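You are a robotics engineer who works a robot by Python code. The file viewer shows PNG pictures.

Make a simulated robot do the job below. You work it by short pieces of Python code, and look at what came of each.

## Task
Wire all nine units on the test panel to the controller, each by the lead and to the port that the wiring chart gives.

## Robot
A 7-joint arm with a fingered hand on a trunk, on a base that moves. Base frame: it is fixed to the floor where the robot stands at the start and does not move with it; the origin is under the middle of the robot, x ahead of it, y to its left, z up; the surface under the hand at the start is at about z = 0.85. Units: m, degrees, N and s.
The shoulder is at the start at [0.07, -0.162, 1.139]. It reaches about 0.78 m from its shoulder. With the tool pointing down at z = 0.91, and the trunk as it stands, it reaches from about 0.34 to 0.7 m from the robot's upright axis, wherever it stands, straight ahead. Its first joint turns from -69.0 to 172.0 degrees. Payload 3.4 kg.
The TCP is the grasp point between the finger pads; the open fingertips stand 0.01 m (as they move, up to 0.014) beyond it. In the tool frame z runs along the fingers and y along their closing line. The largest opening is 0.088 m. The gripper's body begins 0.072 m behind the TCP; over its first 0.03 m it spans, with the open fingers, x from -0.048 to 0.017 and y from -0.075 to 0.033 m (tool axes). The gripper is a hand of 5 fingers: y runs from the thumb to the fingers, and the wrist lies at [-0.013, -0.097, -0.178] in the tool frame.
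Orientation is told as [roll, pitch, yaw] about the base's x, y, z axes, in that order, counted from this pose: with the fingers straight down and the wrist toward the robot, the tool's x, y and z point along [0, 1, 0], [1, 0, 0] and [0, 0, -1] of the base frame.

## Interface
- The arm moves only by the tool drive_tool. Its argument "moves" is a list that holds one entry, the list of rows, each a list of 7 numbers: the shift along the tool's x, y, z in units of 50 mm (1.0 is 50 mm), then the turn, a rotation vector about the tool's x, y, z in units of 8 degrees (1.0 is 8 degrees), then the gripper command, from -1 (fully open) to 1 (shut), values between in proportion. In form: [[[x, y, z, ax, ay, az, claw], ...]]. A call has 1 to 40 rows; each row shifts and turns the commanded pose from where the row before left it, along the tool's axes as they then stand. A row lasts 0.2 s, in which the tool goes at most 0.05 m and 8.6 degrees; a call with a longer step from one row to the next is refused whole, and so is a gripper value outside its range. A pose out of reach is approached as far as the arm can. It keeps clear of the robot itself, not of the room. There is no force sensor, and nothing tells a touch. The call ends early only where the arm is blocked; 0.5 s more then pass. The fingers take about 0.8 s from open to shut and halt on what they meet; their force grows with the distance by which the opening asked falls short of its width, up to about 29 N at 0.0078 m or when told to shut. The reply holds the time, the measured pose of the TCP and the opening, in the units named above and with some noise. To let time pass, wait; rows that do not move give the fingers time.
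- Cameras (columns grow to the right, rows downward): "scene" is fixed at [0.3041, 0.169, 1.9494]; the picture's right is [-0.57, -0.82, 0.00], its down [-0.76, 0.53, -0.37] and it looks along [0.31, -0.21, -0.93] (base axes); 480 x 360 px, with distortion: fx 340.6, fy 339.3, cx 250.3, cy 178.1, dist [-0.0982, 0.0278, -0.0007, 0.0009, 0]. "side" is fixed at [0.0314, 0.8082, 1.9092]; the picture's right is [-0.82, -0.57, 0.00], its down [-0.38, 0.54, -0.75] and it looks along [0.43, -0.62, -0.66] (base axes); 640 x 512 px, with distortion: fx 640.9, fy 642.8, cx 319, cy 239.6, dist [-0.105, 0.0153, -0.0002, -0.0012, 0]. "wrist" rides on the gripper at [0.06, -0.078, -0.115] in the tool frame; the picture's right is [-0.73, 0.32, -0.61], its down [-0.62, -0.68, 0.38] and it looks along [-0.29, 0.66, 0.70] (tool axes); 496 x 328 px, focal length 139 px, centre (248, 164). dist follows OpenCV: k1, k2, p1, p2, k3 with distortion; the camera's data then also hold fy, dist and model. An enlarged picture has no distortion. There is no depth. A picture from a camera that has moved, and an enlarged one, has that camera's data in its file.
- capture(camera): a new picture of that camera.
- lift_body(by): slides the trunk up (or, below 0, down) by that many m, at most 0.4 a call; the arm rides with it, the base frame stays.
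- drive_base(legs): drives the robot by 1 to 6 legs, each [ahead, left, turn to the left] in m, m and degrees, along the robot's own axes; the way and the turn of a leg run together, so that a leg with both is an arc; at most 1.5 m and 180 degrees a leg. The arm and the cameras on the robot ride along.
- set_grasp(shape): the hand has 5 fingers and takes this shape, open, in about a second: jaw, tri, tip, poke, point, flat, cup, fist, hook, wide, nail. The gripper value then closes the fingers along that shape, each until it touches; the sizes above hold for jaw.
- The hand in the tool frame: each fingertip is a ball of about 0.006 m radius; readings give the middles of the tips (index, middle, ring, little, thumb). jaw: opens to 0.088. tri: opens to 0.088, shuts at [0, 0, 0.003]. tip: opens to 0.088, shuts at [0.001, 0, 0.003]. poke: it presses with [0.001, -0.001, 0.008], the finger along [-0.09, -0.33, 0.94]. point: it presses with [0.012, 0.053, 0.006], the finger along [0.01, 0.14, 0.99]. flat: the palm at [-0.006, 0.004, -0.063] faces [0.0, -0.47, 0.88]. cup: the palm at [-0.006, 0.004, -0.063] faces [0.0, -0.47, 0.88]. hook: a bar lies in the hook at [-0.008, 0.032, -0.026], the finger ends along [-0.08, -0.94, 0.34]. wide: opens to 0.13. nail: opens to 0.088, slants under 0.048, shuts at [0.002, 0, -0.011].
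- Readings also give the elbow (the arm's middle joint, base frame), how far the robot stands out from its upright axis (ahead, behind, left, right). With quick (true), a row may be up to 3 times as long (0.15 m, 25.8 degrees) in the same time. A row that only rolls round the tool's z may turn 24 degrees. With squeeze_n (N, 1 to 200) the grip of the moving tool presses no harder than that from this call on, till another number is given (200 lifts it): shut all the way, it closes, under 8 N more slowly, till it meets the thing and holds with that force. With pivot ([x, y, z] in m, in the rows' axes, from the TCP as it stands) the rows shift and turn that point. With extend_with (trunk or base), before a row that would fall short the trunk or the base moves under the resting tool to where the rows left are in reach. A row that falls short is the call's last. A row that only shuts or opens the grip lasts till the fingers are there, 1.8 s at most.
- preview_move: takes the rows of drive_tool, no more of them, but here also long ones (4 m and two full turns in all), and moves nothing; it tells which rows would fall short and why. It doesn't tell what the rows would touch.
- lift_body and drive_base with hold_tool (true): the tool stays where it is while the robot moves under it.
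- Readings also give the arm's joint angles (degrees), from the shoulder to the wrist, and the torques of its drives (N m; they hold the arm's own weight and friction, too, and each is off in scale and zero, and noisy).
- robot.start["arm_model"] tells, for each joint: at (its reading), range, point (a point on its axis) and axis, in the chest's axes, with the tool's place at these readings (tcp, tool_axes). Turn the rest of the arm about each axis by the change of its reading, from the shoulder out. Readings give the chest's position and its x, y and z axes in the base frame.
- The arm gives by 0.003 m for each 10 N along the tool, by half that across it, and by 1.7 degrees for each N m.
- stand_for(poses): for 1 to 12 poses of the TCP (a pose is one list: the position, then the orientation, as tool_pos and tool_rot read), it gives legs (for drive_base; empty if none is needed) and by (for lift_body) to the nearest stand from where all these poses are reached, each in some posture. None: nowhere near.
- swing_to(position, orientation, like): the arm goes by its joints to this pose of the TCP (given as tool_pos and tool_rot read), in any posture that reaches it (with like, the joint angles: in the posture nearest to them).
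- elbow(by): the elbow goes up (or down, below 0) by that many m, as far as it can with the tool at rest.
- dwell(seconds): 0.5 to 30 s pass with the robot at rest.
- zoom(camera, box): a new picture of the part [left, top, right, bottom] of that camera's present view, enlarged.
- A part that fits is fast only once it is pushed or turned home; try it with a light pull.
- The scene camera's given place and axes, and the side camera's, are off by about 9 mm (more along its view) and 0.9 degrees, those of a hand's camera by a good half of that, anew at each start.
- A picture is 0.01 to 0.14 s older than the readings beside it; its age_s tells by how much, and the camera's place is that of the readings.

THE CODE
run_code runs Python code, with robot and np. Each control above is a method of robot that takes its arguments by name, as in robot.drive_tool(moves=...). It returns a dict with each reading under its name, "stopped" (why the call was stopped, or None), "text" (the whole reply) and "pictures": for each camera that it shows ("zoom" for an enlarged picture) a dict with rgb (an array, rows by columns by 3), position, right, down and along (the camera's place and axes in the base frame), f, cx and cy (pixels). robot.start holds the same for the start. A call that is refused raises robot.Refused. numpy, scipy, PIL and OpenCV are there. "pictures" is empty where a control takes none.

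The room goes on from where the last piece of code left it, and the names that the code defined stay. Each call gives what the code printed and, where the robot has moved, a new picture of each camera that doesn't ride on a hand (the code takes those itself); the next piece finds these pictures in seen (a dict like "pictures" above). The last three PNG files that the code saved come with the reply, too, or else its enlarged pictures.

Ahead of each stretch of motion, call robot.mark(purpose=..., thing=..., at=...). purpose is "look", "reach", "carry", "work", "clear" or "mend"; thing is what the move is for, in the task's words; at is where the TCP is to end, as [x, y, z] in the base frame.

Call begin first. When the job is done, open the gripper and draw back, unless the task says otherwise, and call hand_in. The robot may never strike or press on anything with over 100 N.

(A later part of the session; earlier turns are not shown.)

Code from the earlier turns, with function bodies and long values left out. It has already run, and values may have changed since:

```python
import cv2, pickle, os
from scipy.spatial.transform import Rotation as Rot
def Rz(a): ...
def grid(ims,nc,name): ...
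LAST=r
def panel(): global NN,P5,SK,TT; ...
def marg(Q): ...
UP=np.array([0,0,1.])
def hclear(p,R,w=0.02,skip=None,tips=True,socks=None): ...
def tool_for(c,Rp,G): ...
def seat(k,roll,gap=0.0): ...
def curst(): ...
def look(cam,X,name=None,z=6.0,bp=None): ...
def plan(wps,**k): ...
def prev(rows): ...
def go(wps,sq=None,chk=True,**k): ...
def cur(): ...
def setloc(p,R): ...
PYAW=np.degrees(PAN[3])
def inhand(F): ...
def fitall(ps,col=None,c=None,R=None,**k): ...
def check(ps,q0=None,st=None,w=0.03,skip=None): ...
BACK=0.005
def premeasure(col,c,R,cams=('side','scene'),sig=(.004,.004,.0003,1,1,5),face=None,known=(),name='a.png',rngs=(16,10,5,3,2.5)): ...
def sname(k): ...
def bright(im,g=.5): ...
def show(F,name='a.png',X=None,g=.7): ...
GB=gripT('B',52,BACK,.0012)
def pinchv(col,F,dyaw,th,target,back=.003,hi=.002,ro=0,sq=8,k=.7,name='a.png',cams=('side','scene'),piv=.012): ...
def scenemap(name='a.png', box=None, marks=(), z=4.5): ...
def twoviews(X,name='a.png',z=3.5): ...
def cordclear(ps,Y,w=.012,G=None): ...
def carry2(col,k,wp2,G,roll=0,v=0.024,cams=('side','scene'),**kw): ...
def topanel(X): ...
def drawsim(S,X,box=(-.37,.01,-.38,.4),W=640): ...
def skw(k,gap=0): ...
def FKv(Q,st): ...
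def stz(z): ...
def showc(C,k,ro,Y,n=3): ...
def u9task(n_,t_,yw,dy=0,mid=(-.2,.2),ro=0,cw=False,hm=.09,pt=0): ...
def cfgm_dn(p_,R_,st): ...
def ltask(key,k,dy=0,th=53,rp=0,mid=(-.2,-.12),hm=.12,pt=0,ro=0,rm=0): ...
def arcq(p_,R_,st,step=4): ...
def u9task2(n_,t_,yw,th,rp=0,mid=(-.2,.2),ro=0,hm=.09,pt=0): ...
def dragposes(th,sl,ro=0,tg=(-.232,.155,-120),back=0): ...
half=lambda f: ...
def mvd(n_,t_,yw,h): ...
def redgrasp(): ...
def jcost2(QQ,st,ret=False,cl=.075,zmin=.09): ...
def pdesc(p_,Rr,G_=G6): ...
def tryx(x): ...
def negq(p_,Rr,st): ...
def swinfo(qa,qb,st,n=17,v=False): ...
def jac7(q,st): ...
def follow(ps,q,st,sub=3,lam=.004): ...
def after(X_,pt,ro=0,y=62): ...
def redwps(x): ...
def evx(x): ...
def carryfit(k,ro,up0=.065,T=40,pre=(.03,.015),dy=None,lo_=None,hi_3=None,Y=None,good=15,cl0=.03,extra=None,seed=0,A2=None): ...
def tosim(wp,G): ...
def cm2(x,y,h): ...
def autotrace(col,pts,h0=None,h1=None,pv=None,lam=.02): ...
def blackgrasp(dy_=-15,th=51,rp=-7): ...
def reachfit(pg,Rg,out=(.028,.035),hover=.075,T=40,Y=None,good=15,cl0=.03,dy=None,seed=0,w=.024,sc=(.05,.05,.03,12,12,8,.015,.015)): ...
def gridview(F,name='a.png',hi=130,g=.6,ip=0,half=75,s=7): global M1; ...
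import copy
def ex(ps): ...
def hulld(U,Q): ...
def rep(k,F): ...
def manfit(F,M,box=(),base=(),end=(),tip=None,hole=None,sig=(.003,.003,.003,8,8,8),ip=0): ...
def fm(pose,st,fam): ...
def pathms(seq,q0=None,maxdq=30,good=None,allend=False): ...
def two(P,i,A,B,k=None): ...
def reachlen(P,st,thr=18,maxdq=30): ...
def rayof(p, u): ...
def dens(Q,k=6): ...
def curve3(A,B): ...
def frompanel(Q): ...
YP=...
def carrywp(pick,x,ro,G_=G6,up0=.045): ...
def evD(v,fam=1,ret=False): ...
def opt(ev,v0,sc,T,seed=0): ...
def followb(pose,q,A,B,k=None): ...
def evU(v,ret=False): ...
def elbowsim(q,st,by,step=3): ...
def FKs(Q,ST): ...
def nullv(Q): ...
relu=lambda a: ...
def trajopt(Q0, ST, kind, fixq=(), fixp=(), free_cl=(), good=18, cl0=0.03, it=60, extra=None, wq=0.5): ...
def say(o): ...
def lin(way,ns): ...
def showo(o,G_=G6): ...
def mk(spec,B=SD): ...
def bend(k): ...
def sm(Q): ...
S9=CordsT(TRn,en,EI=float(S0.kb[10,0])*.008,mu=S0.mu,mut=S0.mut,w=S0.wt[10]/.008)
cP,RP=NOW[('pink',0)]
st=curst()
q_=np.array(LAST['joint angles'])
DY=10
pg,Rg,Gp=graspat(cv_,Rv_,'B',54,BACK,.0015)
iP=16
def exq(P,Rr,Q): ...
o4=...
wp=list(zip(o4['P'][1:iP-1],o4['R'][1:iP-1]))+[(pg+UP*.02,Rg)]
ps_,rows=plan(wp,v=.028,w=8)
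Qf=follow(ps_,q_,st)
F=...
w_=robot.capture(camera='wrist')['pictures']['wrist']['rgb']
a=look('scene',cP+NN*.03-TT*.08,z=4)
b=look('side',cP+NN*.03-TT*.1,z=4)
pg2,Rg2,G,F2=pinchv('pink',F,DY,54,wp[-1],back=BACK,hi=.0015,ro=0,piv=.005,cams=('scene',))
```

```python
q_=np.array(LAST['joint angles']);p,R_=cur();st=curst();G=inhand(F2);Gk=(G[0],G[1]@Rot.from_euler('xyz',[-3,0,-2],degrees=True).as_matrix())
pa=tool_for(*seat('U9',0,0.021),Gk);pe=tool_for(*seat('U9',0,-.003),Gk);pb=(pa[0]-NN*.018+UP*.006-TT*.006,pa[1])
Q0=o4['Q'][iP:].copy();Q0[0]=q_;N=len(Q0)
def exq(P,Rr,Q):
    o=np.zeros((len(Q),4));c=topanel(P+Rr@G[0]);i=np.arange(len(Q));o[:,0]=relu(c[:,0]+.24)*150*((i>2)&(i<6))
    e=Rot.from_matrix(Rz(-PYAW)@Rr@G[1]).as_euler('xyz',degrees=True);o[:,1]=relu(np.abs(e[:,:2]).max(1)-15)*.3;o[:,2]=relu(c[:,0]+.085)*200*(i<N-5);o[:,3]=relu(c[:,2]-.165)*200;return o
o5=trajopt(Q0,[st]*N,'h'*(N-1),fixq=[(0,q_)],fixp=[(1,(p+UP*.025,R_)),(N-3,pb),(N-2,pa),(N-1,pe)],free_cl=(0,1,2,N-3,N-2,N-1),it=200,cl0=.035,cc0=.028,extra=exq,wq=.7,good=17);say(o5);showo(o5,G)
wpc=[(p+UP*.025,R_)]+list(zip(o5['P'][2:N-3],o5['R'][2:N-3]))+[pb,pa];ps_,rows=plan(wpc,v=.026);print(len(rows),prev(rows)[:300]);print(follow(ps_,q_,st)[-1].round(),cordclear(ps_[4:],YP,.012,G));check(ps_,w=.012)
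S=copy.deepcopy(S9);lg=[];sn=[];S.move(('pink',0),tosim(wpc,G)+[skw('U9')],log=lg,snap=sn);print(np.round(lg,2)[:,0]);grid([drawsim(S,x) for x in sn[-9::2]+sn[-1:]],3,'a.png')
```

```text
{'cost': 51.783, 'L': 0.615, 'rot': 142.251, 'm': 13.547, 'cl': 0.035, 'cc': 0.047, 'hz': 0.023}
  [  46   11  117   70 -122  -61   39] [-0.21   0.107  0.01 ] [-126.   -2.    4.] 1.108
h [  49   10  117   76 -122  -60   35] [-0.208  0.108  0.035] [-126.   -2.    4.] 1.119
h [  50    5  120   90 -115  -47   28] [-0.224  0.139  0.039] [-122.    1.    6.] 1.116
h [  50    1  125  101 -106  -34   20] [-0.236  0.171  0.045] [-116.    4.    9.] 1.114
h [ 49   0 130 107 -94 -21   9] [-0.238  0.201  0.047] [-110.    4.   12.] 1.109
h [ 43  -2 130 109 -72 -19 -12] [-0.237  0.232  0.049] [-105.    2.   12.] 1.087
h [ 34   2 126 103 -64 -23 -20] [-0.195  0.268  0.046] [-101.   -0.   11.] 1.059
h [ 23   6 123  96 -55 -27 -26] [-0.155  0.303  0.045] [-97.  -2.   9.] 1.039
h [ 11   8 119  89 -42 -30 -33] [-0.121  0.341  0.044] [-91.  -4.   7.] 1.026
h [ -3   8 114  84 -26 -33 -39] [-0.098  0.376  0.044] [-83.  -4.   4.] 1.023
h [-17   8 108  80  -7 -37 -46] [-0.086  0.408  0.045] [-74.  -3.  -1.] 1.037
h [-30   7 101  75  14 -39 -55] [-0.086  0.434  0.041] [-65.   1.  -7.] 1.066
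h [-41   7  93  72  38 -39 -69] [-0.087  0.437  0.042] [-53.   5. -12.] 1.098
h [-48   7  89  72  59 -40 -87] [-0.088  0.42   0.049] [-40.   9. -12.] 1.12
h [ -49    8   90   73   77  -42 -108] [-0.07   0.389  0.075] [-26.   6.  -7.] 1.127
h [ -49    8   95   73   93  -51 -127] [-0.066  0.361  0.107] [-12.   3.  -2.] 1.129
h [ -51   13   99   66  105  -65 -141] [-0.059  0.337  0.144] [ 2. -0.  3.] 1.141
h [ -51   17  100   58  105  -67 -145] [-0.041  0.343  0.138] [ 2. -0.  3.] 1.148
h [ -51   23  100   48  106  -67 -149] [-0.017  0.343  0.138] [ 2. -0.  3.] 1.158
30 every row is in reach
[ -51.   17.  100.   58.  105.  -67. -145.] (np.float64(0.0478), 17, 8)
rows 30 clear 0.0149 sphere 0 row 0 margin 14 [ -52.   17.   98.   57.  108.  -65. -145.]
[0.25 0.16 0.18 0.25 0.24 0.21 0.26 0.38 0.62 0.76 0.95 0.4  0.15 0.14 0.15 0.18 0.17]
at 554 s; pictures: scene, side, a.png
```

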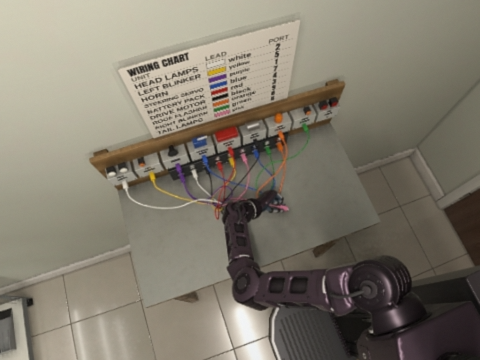

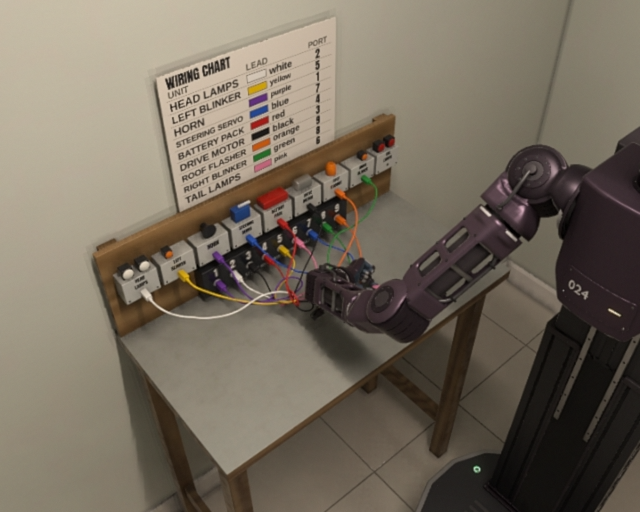

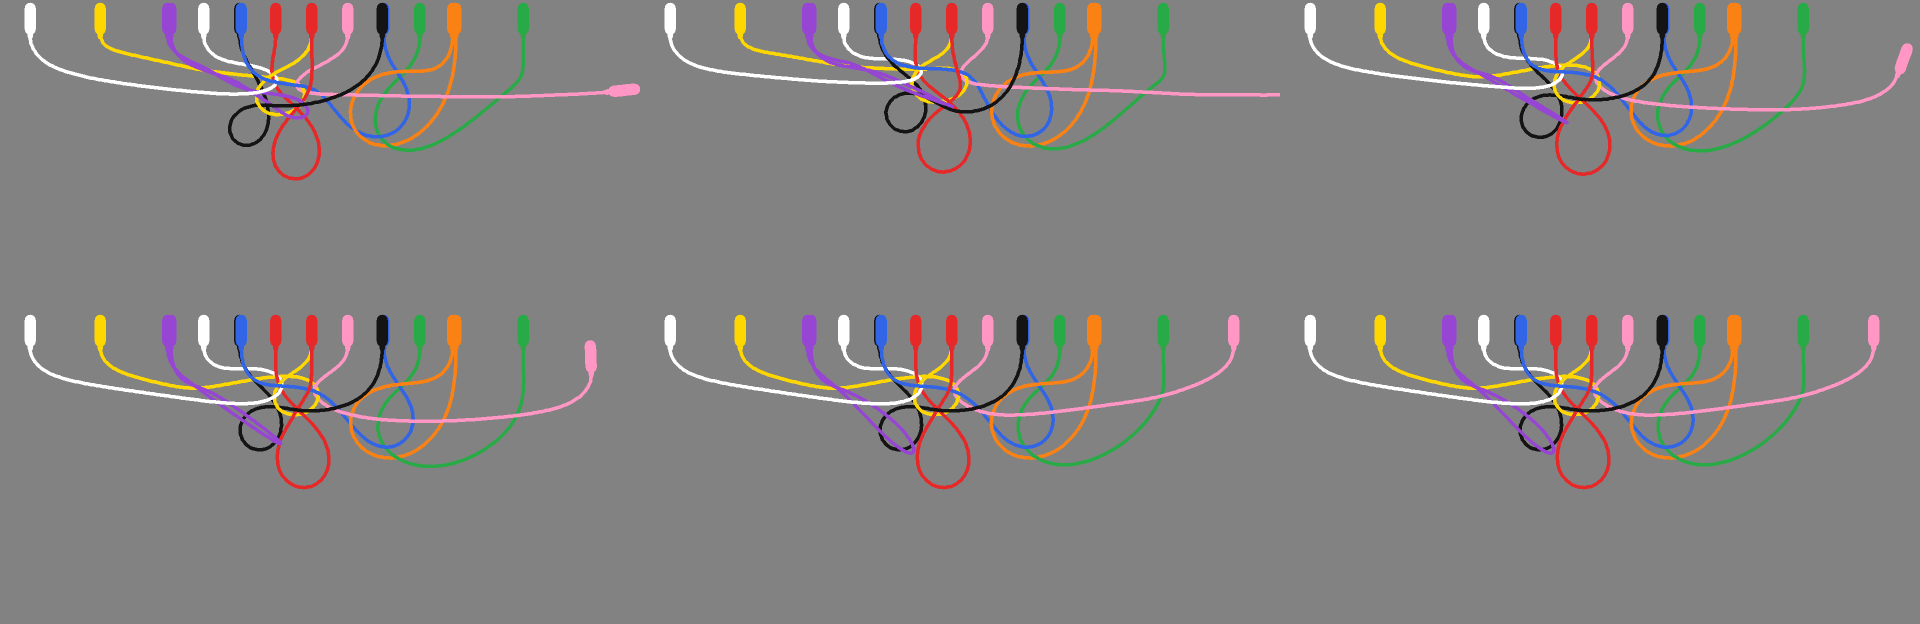

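```python
Hc=np.array([-.1,-.02,.04]);L9=np.linalg.norm(np.array([-.035,.343,.134])-Hc);print(L9)
def exq(P,Rr,Q):
    o=np.zeros((len(Q),6));c=topanel(P+Rr@G[0]);b=topanel(P+Rr@(G[0]+G[1]@[-.022,0,0]));i=np.arange(len(Q));o[:,0]=relu(c[:,0]+.24)*150*((i>2)&(i<6))
    e=Rot.from_matrix(Rz(-PYAW)@Rr@G[1]).as_euler('xyz',degrees=True);o[:,1]=relu(np.abs(e[:,:2]).max(1)-18)*.3;o[:,2]=relu(c[:,0]+.075)*200*(i<N-5);o[:,3]=relu(c[:,2]-.17)*200
    o[:,4]=relu(np.linalg.norm(b-Hc,axis=1)-L9-.012)*500;o[:,5]=relu(np.interp(c[:,1],[.15,.28],[.03,.125])-c[:,2])*200*(i>2);return o
o5=trajopt(Q0,[st]*N,'h'*(N-1),fixq=[(0,q_)],fixp=[(1,(p+UP*.025,R_)),(N-3,pb),(N-2,pa),(N-1,pe)],free_cl=(0,1,2,N-3,N-2,N-1),it=200,cl0=.035,cc0=.028,extra=exq,wq=.5,good=16);say(o5);showo(o5,G)
wpc=[(p+UP*.025,R_)]+list(zip(o5['P'][2:N-3],o5['R'][2:N-3]))+[pb,pa];ps_,rows=plan(wpc,v=.026);print(len(rows),prev(rows)[:300]);print(follow(ps_,q_,st)[-1].round(),cordclear(ps_[4:],YP,.012,G));check(ps_,w=.012)
print([round(np.linalg.norm(topanel(a+b@(G[0]+G[1]@[-.022,0,0]))[0]-Hc)-L9,3) for a,b in wpc])
S=copy.deepcopy(S9);lg=[];sn=[];S.move(('pink',0),tosim(wpc,G)+[skw('U9')],log=lg,snap=sn);print(np.round(lg,2)[:,0]);grid([drawsim(S,x) for x in sn[-10::2]+sn[-1:]],3,'a.png')
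```

```text
0.3805653688921261
{'cost': 47.379, 'L': 0.52, 'rot': 158.255, 'm': 13.197, 'cl': 0.035, 'cc': 0.029, 'hz': 0.034}
  [  46   11  117   70 -122  -61   39] [-0.21   0.107  0.01 ] [-126.   -2.    4.] 1.108
h [  49   10  117   76 -122  -60   35] [-0.208  0.108  0.035] [-126.   -2.    4.] 1.119
h [  50    4  118   91 -116  -48   29] [-0.223  0.137  0.048] [-121.    0.    7.] 1.117
h [  50   -1  122  103 -109  -35   22] [-0.236  0.166  0.061] [-115.    2.   11.] 1.116
h [ 51  -3 127 111 -98 -22  12] [-0.239  0.194  0.075] [-109.    2.   15.] 1.114
h [ 48  -4 130 116 -80 -14  -5] [-0.237  0.219  0.089] [-104.    0.   18.] 1.104
h [ 37  -3 121 114 -65 -21 -19] [-0.193  0.243  0.107] [-99.  -3.  18.] 1.069
h [ 28   2 116 109 -58 -26 -26] [-0.146  0.269  0.125] [-95.  -6.  18.] 1.047
h [ 16   8 114 101 -49 -28 -30] [-0.101  0.312  0.127] [-92.  -8.  19.] 1.031
h [ -1   7 110  97 -28 -33 -35] [-0.075  0.353  0.127] [-83.  -7.  17.] 1.022
h [-19   6 105  98  -2 -48 -44] [-0.074  0.377  0.128] [-72.  -2.   5.] 1.04
h [-32   7 100  97  18 -57 -55] [-0.076  0.375  0.128] [-58.   2.  -6.] 1.07
h [-39   7  96  97  28 -60 -64] [-0.077  0.366  0.128] [-47.   3. -14.] 1.091
h [-44   6  93  97  38 -57 -75] [-0.077  0.354  0.128] [-35.   2. -18.] 1.107
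h [ -48    7   91   87   62  -43 -103] [-0.048  0.347  0.127] [-19.  -4. -14.] 1.121
h [ -48    8   95   79   89  -50 -130] [-0.053  0.341  0.132] [-7. -4. -7.] 1.126
h [ -50   13  100   66  104  -66 -141] [-0.059  0.337  0.144] [ 2. -0.  3.] 1.14
h [ -51   17  100   58  105  -67 -145] [-0.041  0.343  0.138] [ 2. -0.  3.] 1.146
h [ -51   23  101   48  105  -68 -149] [-0.017  0.343  0.138] [ 2. -0.  3.] 1.158
32 every row is in reach
[ -51.   17.  100.   58.  105.  -67. -145.] (np.float64(0.0301), 3, 8)
rows 32 clear 0.0152 sphere 0 row 0 margin 14 [ -52.   17.   98.   57.  108.  -65. -145.]
[np.float64(-0.227), np.float64(-0.196), np.float64(-0.164), np.float64(-0.138), np.float64(-0.115), np.float64(-0.108), np.float64(-0.091), np.float64(-0.053), np.float64(-0.012), np.float64(0.012), np.float64(0.012), np.float64(0.006), np.float64(-0.004), np.float64(-0.006), np.float64(-0.008), np.float64(-0.008), np.float64(-0.002)]
[0.25 0.15 0.18 0.26 0.19 0.18 0.23 0.3  0.43 0.66 0.72 0.33 0.4  0.45]
at 554 s; pictures: scene, side, a.png
```

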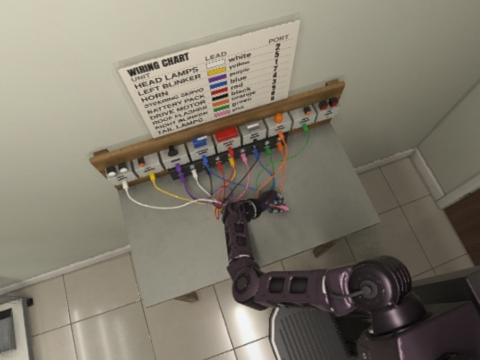

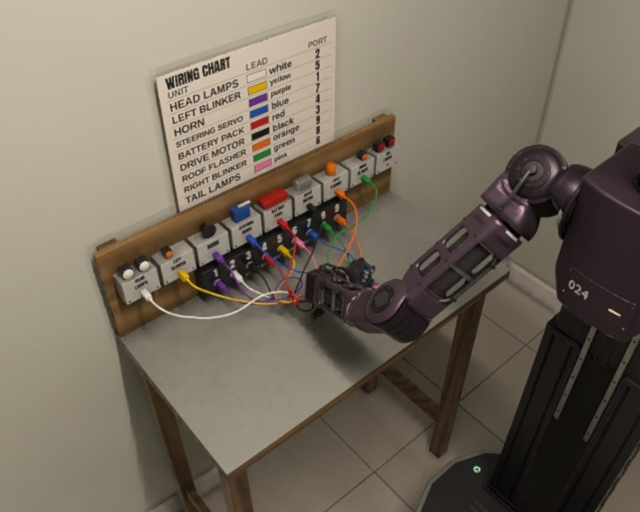

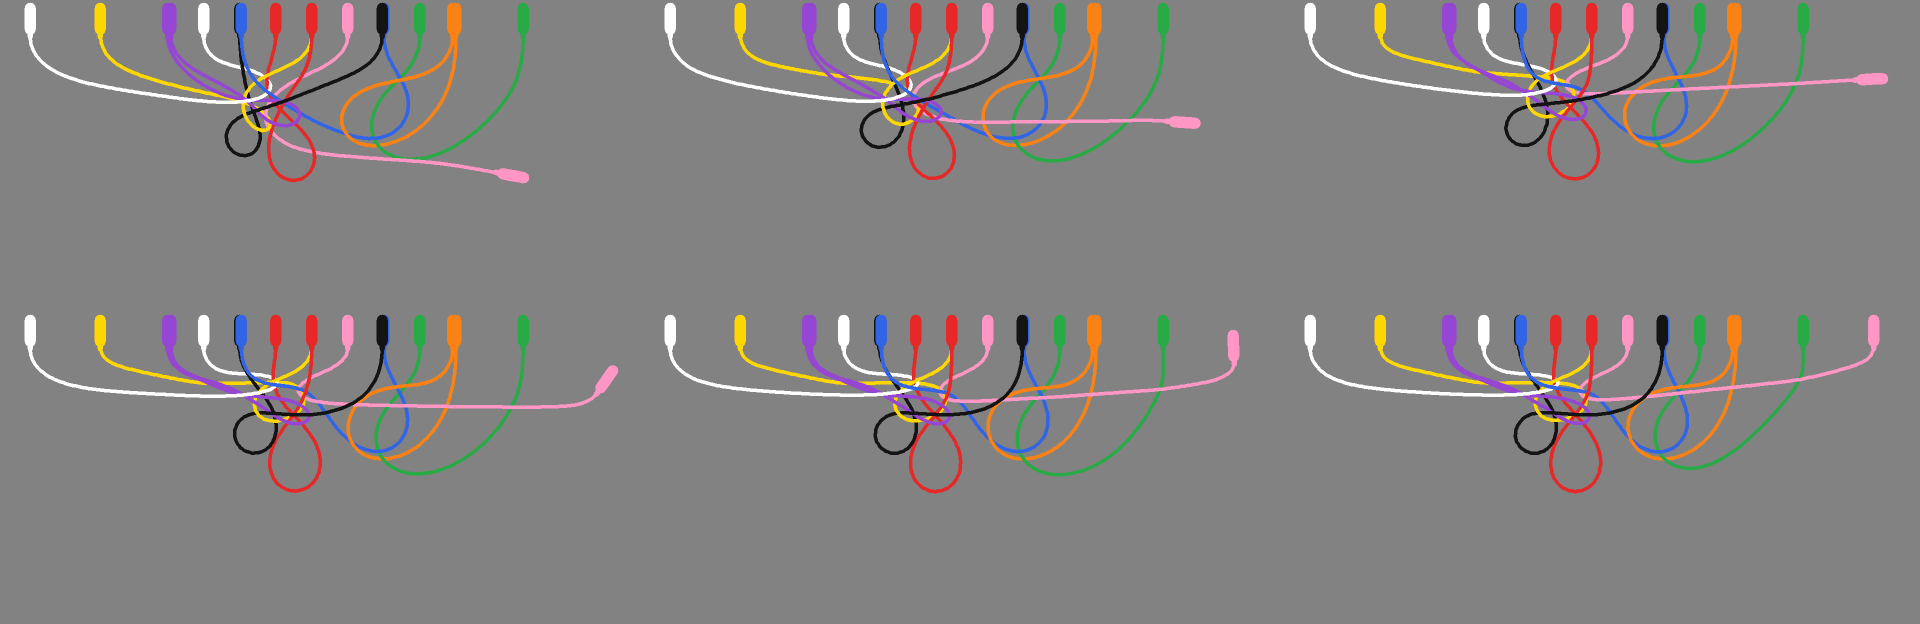

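```python
robot.mark(purpose='carry',thing='plug of the pink lead to '+sname('U9'),at=[float(a) for a in pe[0]])
go(wpc[:8],v=.024)
p,R_=cur();c=p+R_@G[0];ps=[look('wrist',c,z=5)]+[look(cm,c) for cm in('side','scene')];F=fitall(ps,'pink',c,R_@G[1],rngs=(12,8,5,3,2.5));F['ps']=ps;G2=inhand(F)
print('in hand moved',((G2[0]-G[0])@G[1]*1e3).round(2),Rot.from_matrix(G[1].T@G2[1]).as_euler('xyz',degrees=True).round(1),LAST['fingertips'][0],LAST['fingertips'][4]);show(F,'b.png')
Xh=frompanel([-.11,0,.04])[0];twoviews(Xh,'a.png',z=3)
```

```text
t 557.4 stop None pos [0.5681, -0.3339, 0.98] rot [-60.7, -14.0, -12.4] w 0.008 q [18.0, 7.9, 115.5, 101.4, -48.8, -26.6, -31.1] base [0.0308, -0.0698, 75.3] chest z 1.3255
err n,t,z mm [-2.46  0.61 -0.14] rot [-0.08 -0.07 -0.25]
cam shift [ 1.29 -0.15  1.21] sd [0.42 0.4  0.9 ] face [(0, None)]
plug [('wrist', 62, 0.24), ('side', 34, 0.15), ('scene', 38, 0.14)] sd [0.22 0.31 0.33 0.94 0.51 0.88]
in hand moved [-0.66 -0.29 -0.47] [ 2.   0.2 -1.1] [0.0009, 0.0075, 0.003] [0.0, -0.0108, 0.0017]
at 557 s; pictures: scene, side, b.png, a.png
```

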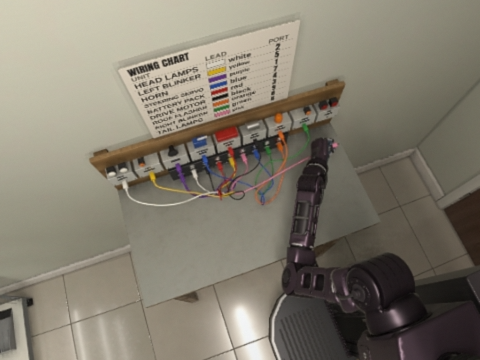

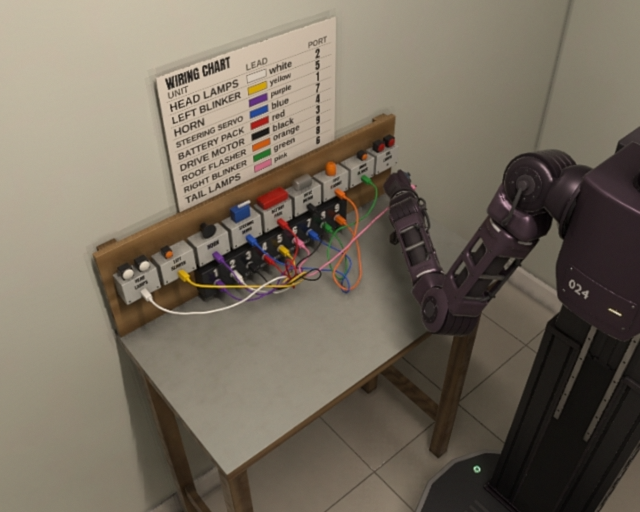

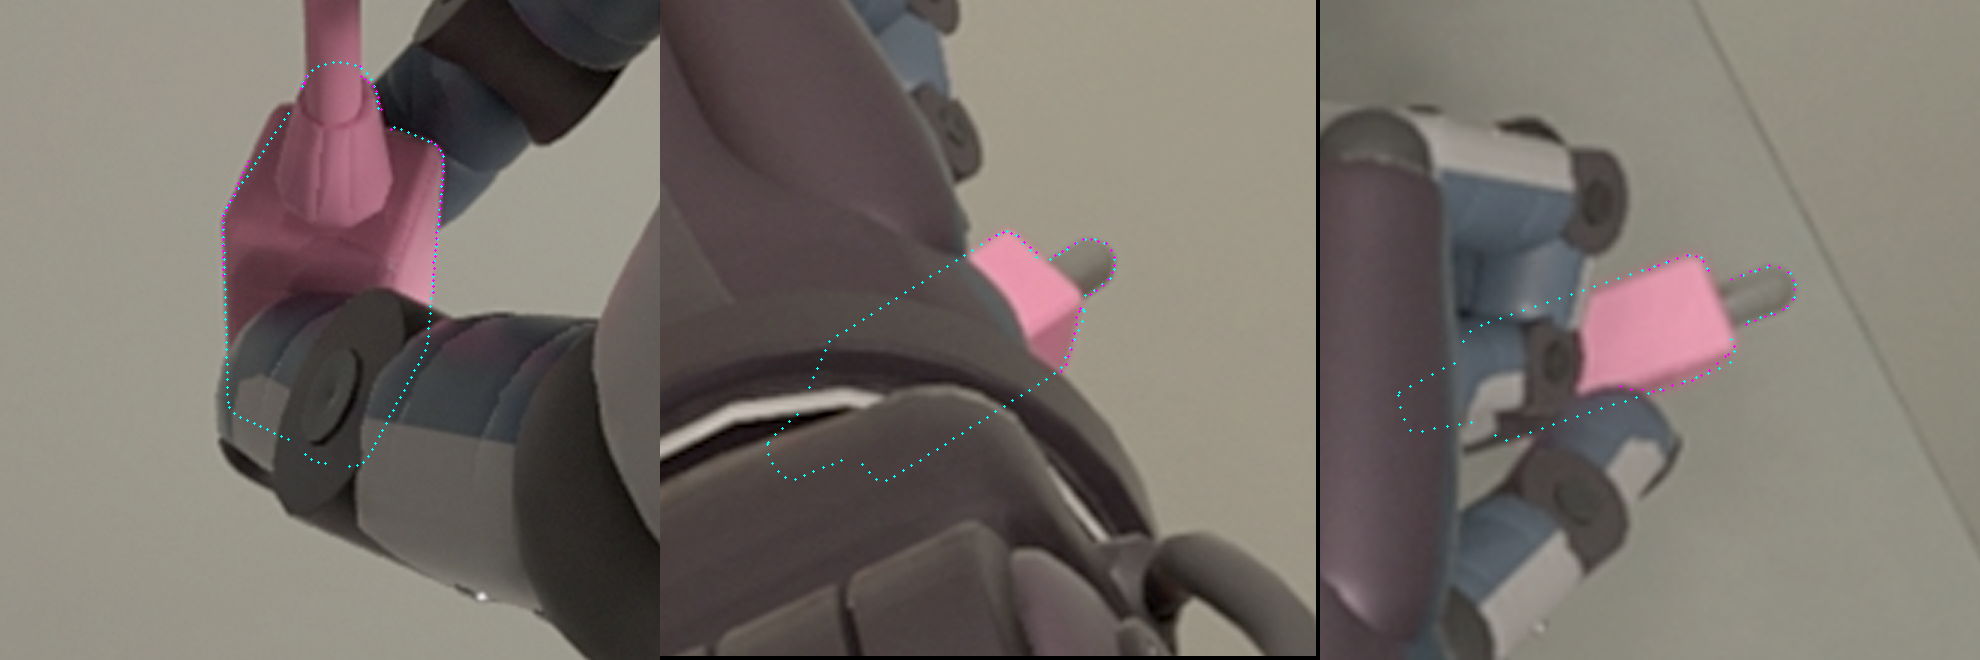

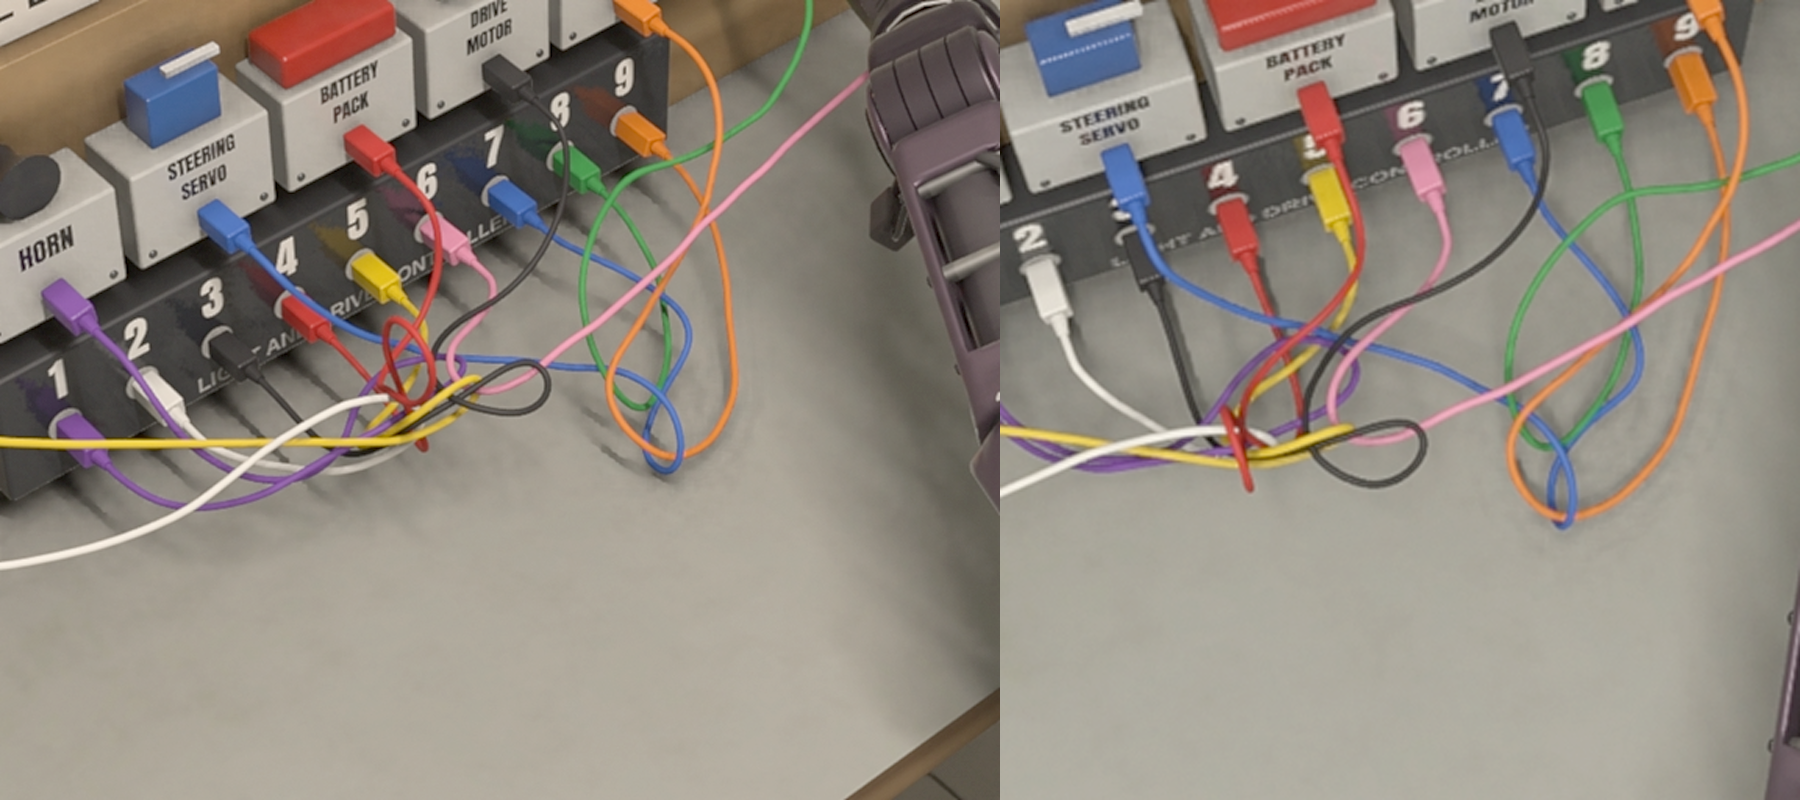

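```python
setloc(*F['tool']);T9=np.array(LAST['joint torques'])
go(wpc[8:9],v=.016)
def inspect9(G):
    p,R_=cur();c=p+R_@G[0];ps=[look('wrist',c,z=5)]+[look(cm,c) for cm in('side','scene')];F=fitall(ps,'pink',c,R_@G[1],rngs=(12,8,5,3,2.5));F['ps']=ps;G2=inhand(F)
    print('in hand moved',((G2[0]-G[0])@G[1]*1e3).round(2),Rot.from_matrix(G[1].T@G2[1]).as_euler('xyz',degrees=True).round(1),LAST['fingertips'][0],LAST['fingertips'][4]);show(F,'b.png');return F
F=inspect9(G2)
twoviews(frompanel([-.1,-.03,.05])[0],'a.png',z=4.5);scenemap('c.png',(-0.25,0.05,-0.42,0.42))
```

```text
t 558.9 stop None pos [0.5837, -0.3787, 0.9784] rot [-59.9, -12.2, -4.3] w 0.008 q [0.2, 7.2, 111.0, 97.4, -27.9, -32.4, -36.0] base [0.0308, -0.0698, 75.3] chest z 1.3255
err n,t,z mm [-0.87 -0.06 -1.38] rot [-0.25 -0.    0.09]
cam shift [0.83 0.28 0.22] sd [0.95 0.53 0.99] face [(0, None)]
plug [('wrist', 57, 0.21), ('side', 0, None), ('scene', 31, 0.11)] sd [0.39 0.59 0.93 1.12 0.68 1.32]
in hand moved [-0.24  0.13 -0.2 ] [ 0.8  0.8 -0.2] [0.0009, 0.0075, 0.003] [0.0, -0.0108, 0.0017]
at 559 s; pictures: scene, side, b.png, a.png, c.png
```

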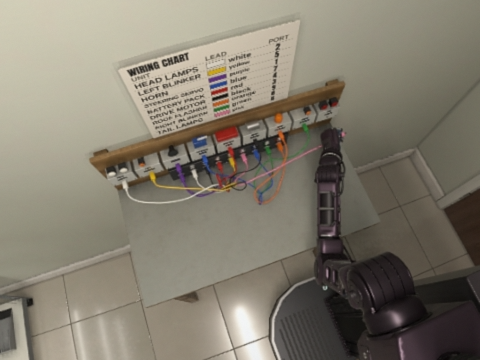

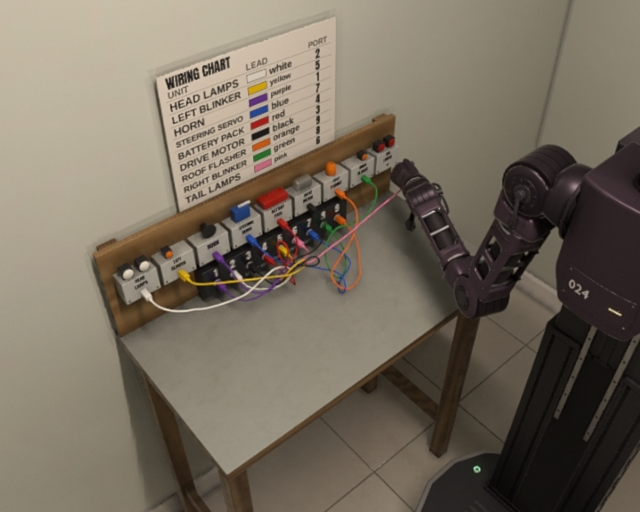

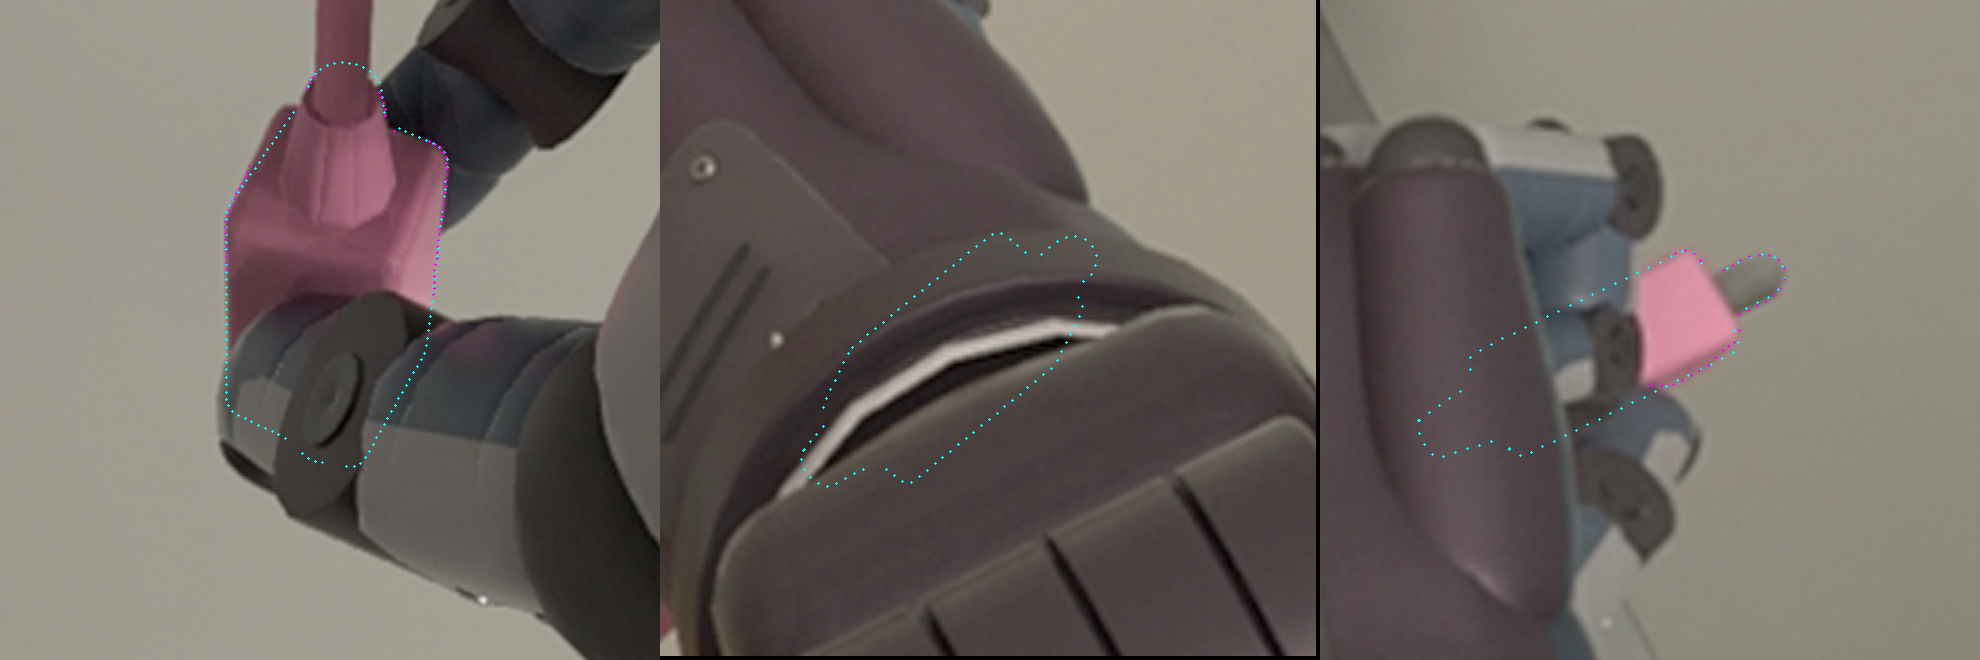

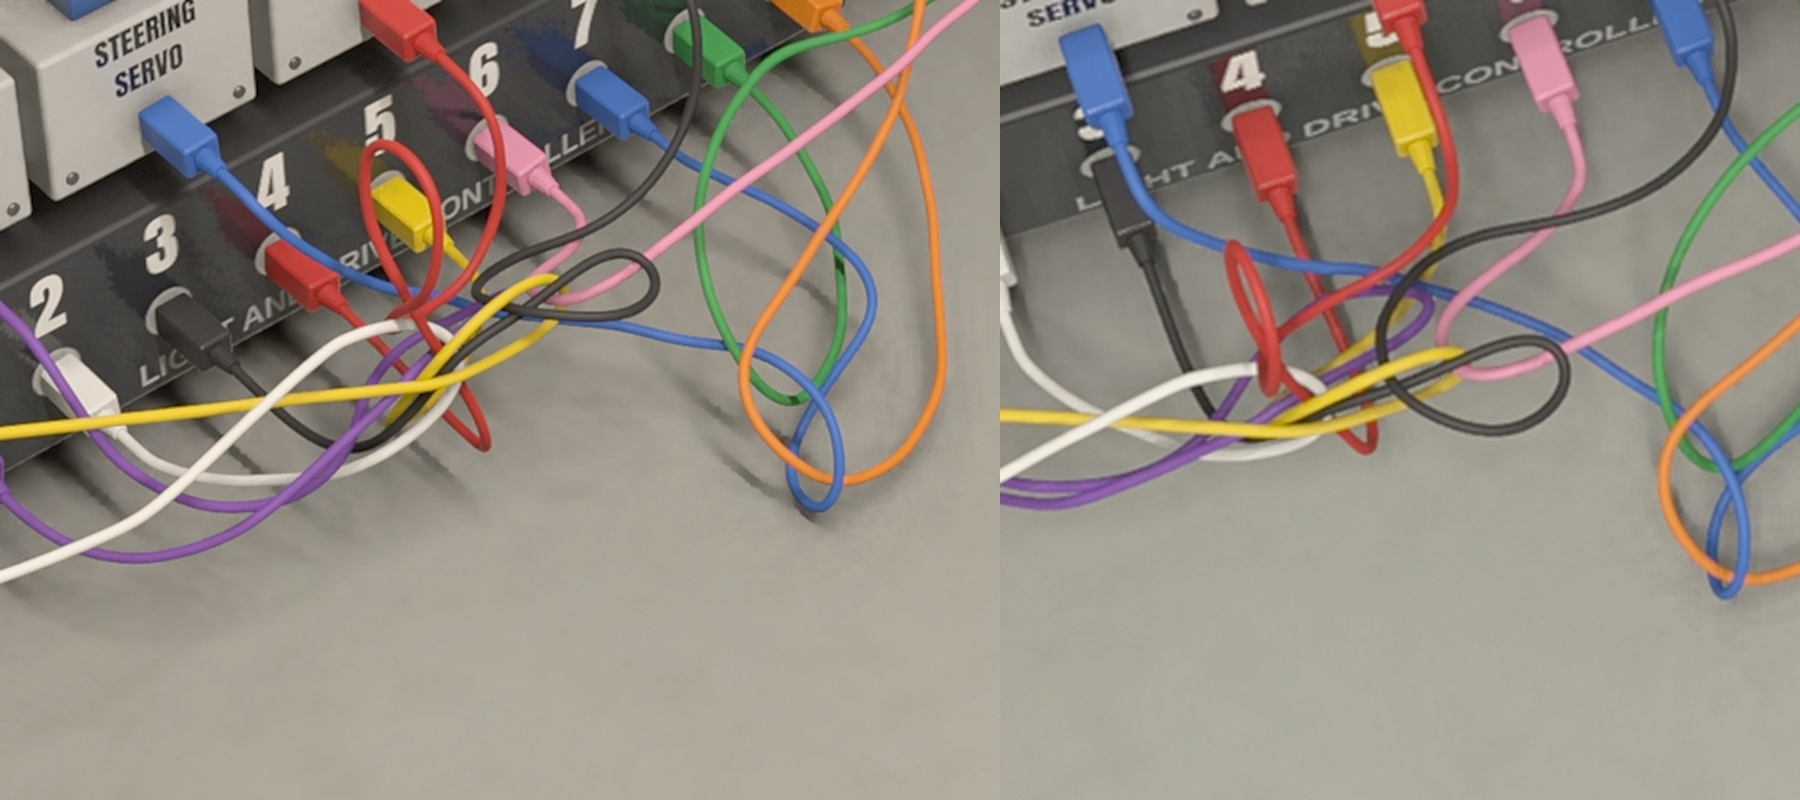

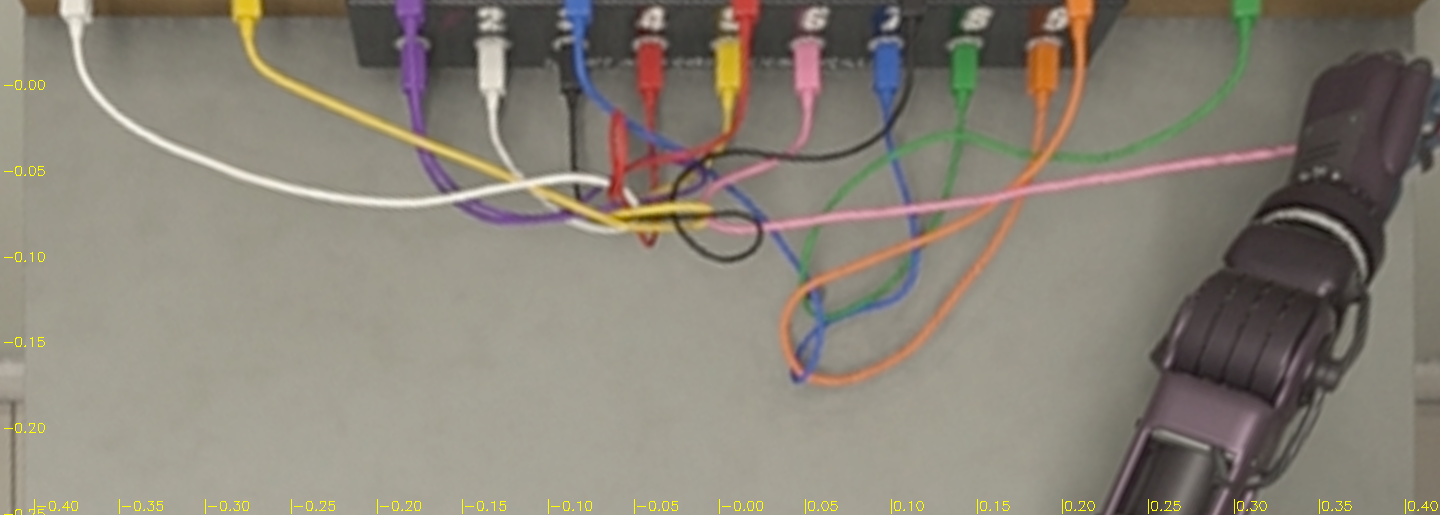

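```python
G=inhand(F);print(Rot.from_matrix(GB[1].T@G[1]).as_euler('xyz',degrees=True).round(1),((G[0]-GB[0])@GB[1]*1e3).round(1))
Gk=(G[0],G[1]@Rot.from_euler('xyz',[0,-1,-3],degrees=True).as_matrix());pa=tool_for(*seat('U9',6,0.021),Gk);pb=(pa[0]-NN*.012+UP*.001,pa[1])
q_=np.array(LAST['joint angles']);p,R_=cur()
for wp_ in (wpc[9:-2]+[pb,pa],wpc[9:-4]+[(wpc[-4][0]-NN*.012,wpc[-4][1]),(wpc[-3][0]-NN*.004,wpc[-3][1]),pa]):
    ps_,rows=plan(wp_,v=.016,w=7);Qf=follow(ps_+[tool_for(*seat('U9',6,-.003),Gk)]*2,q_,st);print(len(rows),prev(rows)[:100],Qf[-1].round(),marg(Qf).min().round(),cordclear(ps_,YP,.012,G));check(ps_,w=.012)
print(np.round(tosim(wp_,G),3))
```

```text
[ 6.9  0.7 -3.7] [-0.   0.2 -0.4]
18 every row is in reach [ -52.   25.  100.   43.  108.  -70. -153.] 11.0 (np.float64(0.0443), 4, 0)
rows 18 clear 0.0305 sphere 5 row 17 margin 13 [ -53.   19.   98.   54.  110.  -68. -149.]
18 every row is in reach [ -52.   25.  100.   43.  108.  -70. -153.] 11.0 (np.float64(0.0441), 4, 0)
rows 18 clear 0.0305 sphere 5 row 17 margin 13 [ -53.   19.   98.   54.  110.  -68. -149.]
[[ -0.073   0.383   0.124 -73.   ]
 [ -0.074   0.381   0.124 -60.   ]
 [ -0.075   0.372   0.124 -49.   ]
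 [ -0.073   0.359   0.124 -36.   ]
 [ -0.054   0.351   0.124 -21.   ]
 [ -0.05    0.343   0.128  -9.   ]
 [ -0.034   0.343   0.135   3.   ]]
at 559 s; pictures: scene, side
```

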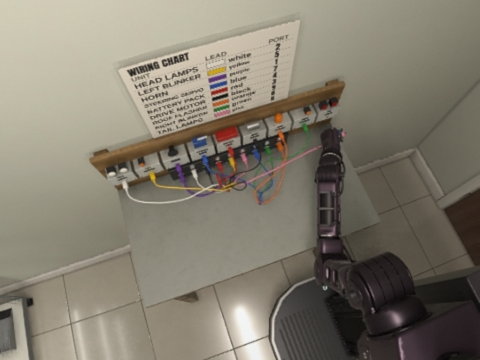

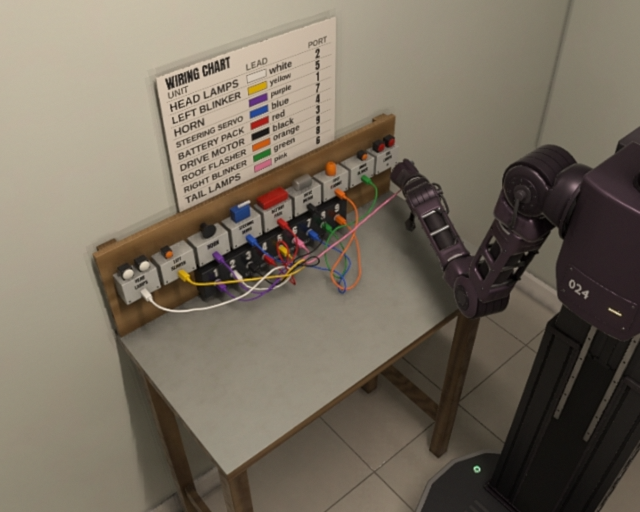

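```python
for ro_ in(-15,-5,6,15,25):
  for dyw in(-3,-8):
    Gk=(G[0],G[1]@Rot.from_euler('xyz',[0,-1,dyw],degrees=True).as_matrix());pa=tool_for(*seat('U9',ro_,0.021),Gk)
    wp_=wpc[9:-4]+[(wpc[-4][0]-NN*.012,wpc[-4][1]),(wpc[-3][0]-NN*.004,wpc[-3][1]),pa];ps_,rows=plan(wp_,v=.016,w=7);Qf=follow(ps_+[tool_for(*seat('U9',ro_,-.003),Gk)]*2,q_,st);print(ro_,dyw,Qf[-1].round(),marg(Qf).min().round(),hclear(*tool_for(*seat('U9',ro_,0),Gk),.012))
```

```text
-15 -3 [ -56.   20.   92.   66.   90.  -57. -138.] 10.0 (np.float64(0.009525831639036506), np.int64(5))
-15 -8 [ -56.   22.   92.   60.   93.  -62. -145.] 10.0 (np.float64(0.008554874241076624), np.int64(5))
-5 -3 [ -54.   22.   96.   57.   99.  -63. -145.] 12.0 (np.float64(0.009525831639036548), np.int64(5))
-5 -8 [ -55.   25.   97.   50.  102.  -68. -152.] 11.0 (np.float64(0.008554874241076729), np.int64(5))
6 -3 [ -52.   25.  100.   43.  108.  -70. -153.] 11.0 (np.float64(0.009525831639036562), np.int64(5))
6 -8 [ -55.   31.   99.   31.  113.  -76. -162.] 5.0 (np.float64(0.0085548742410766), np.int64(5))
15 -3 [ -54.   32.   99.   24.  120.  -78. -162.] 3.0 (np.float64(0.009525831639036489), np.int64(5))
15 -8 [ -59.   37.   73.   13.  150.  -81. -172.] 0.0 (np.float64(0.00855487424107658), np.int64(5))
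25 -3 [ -58.   36.   68.   13.  162.  -81. -168.] 0.0 (np.float64(0.0095258316390365), np.int64(5))
25 -8 [ -59.   35.   66.   15.  164.  -81. -171.] 0.0 (np.float64(0.008554874241076697), np.int64(5))
at 559 s; pictures: none, as the robot has not moved
```

```python
Gk=(G[0],G[1]@Rot.from_euler('xyz',[0,-1,-3],degrees=True).as_matrix());pa=tool_for(*seat('U9',-6,0.021),Gk)
wp_=wpc[9:-4]+[(wpc[-4][0]-NN*.012,wpc[-4][1]),(wpc[-3][0]-NN*.004,wpc[-3][1]),pa]
F=carry2('pink','U9',wp_,Gk,-6,v=.016,cams=('side','scene'))
scenemap('c.png',(-0.25,0.05,-0.42,0.42))
```

```text
rows 17 clear 0.0305 sphere 5 row 16 margin 16 [ -50.   16.   99.   66.   92.  -65. -141.]
t 563.4 stop None pos [0.6219, -0.3781, 0.991] rot [-50.8, 12.9, 81.4] w 0.0079 q [-53.9, 15.1, 94.3, 67.6, 97.4, -60.5, -140.7] base [0.0308, -0.0698, 75.3] chest z 1.3252
err n,t,z mm [-0.11 -0.24  0.07] rot [-0.17 -0.23 -0.35]
cam shift [ 0.66 -0.06  1.04] sd [0.23 0.33 0.38] face [(66, 0.34), (266, 0.37), (19, 0.24)]
plug [('wrist', 85, 0.2), ('side', 20, 0.61), ('scene', 15, 0.18), ('wrist', 0, None), ('wrist', 79, 0.28)] sd [0.17 0.13 0.14 0.55 0.25 0.6 ]
tip rel. socket n,t,z mm [-12.37   2.83  -0.69] roll,pitch,yaw [-9.6  6.1 -3.7]
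in hand moved mm [-0.87 -0.53  0.11] turned [-3.5  6.6 -2.7] tips [0.0003, 0.0087, 0.003] [0.0, -0.0108, 0.0017]
at 564 s; pictures: scene, side, a.png, c.png
```

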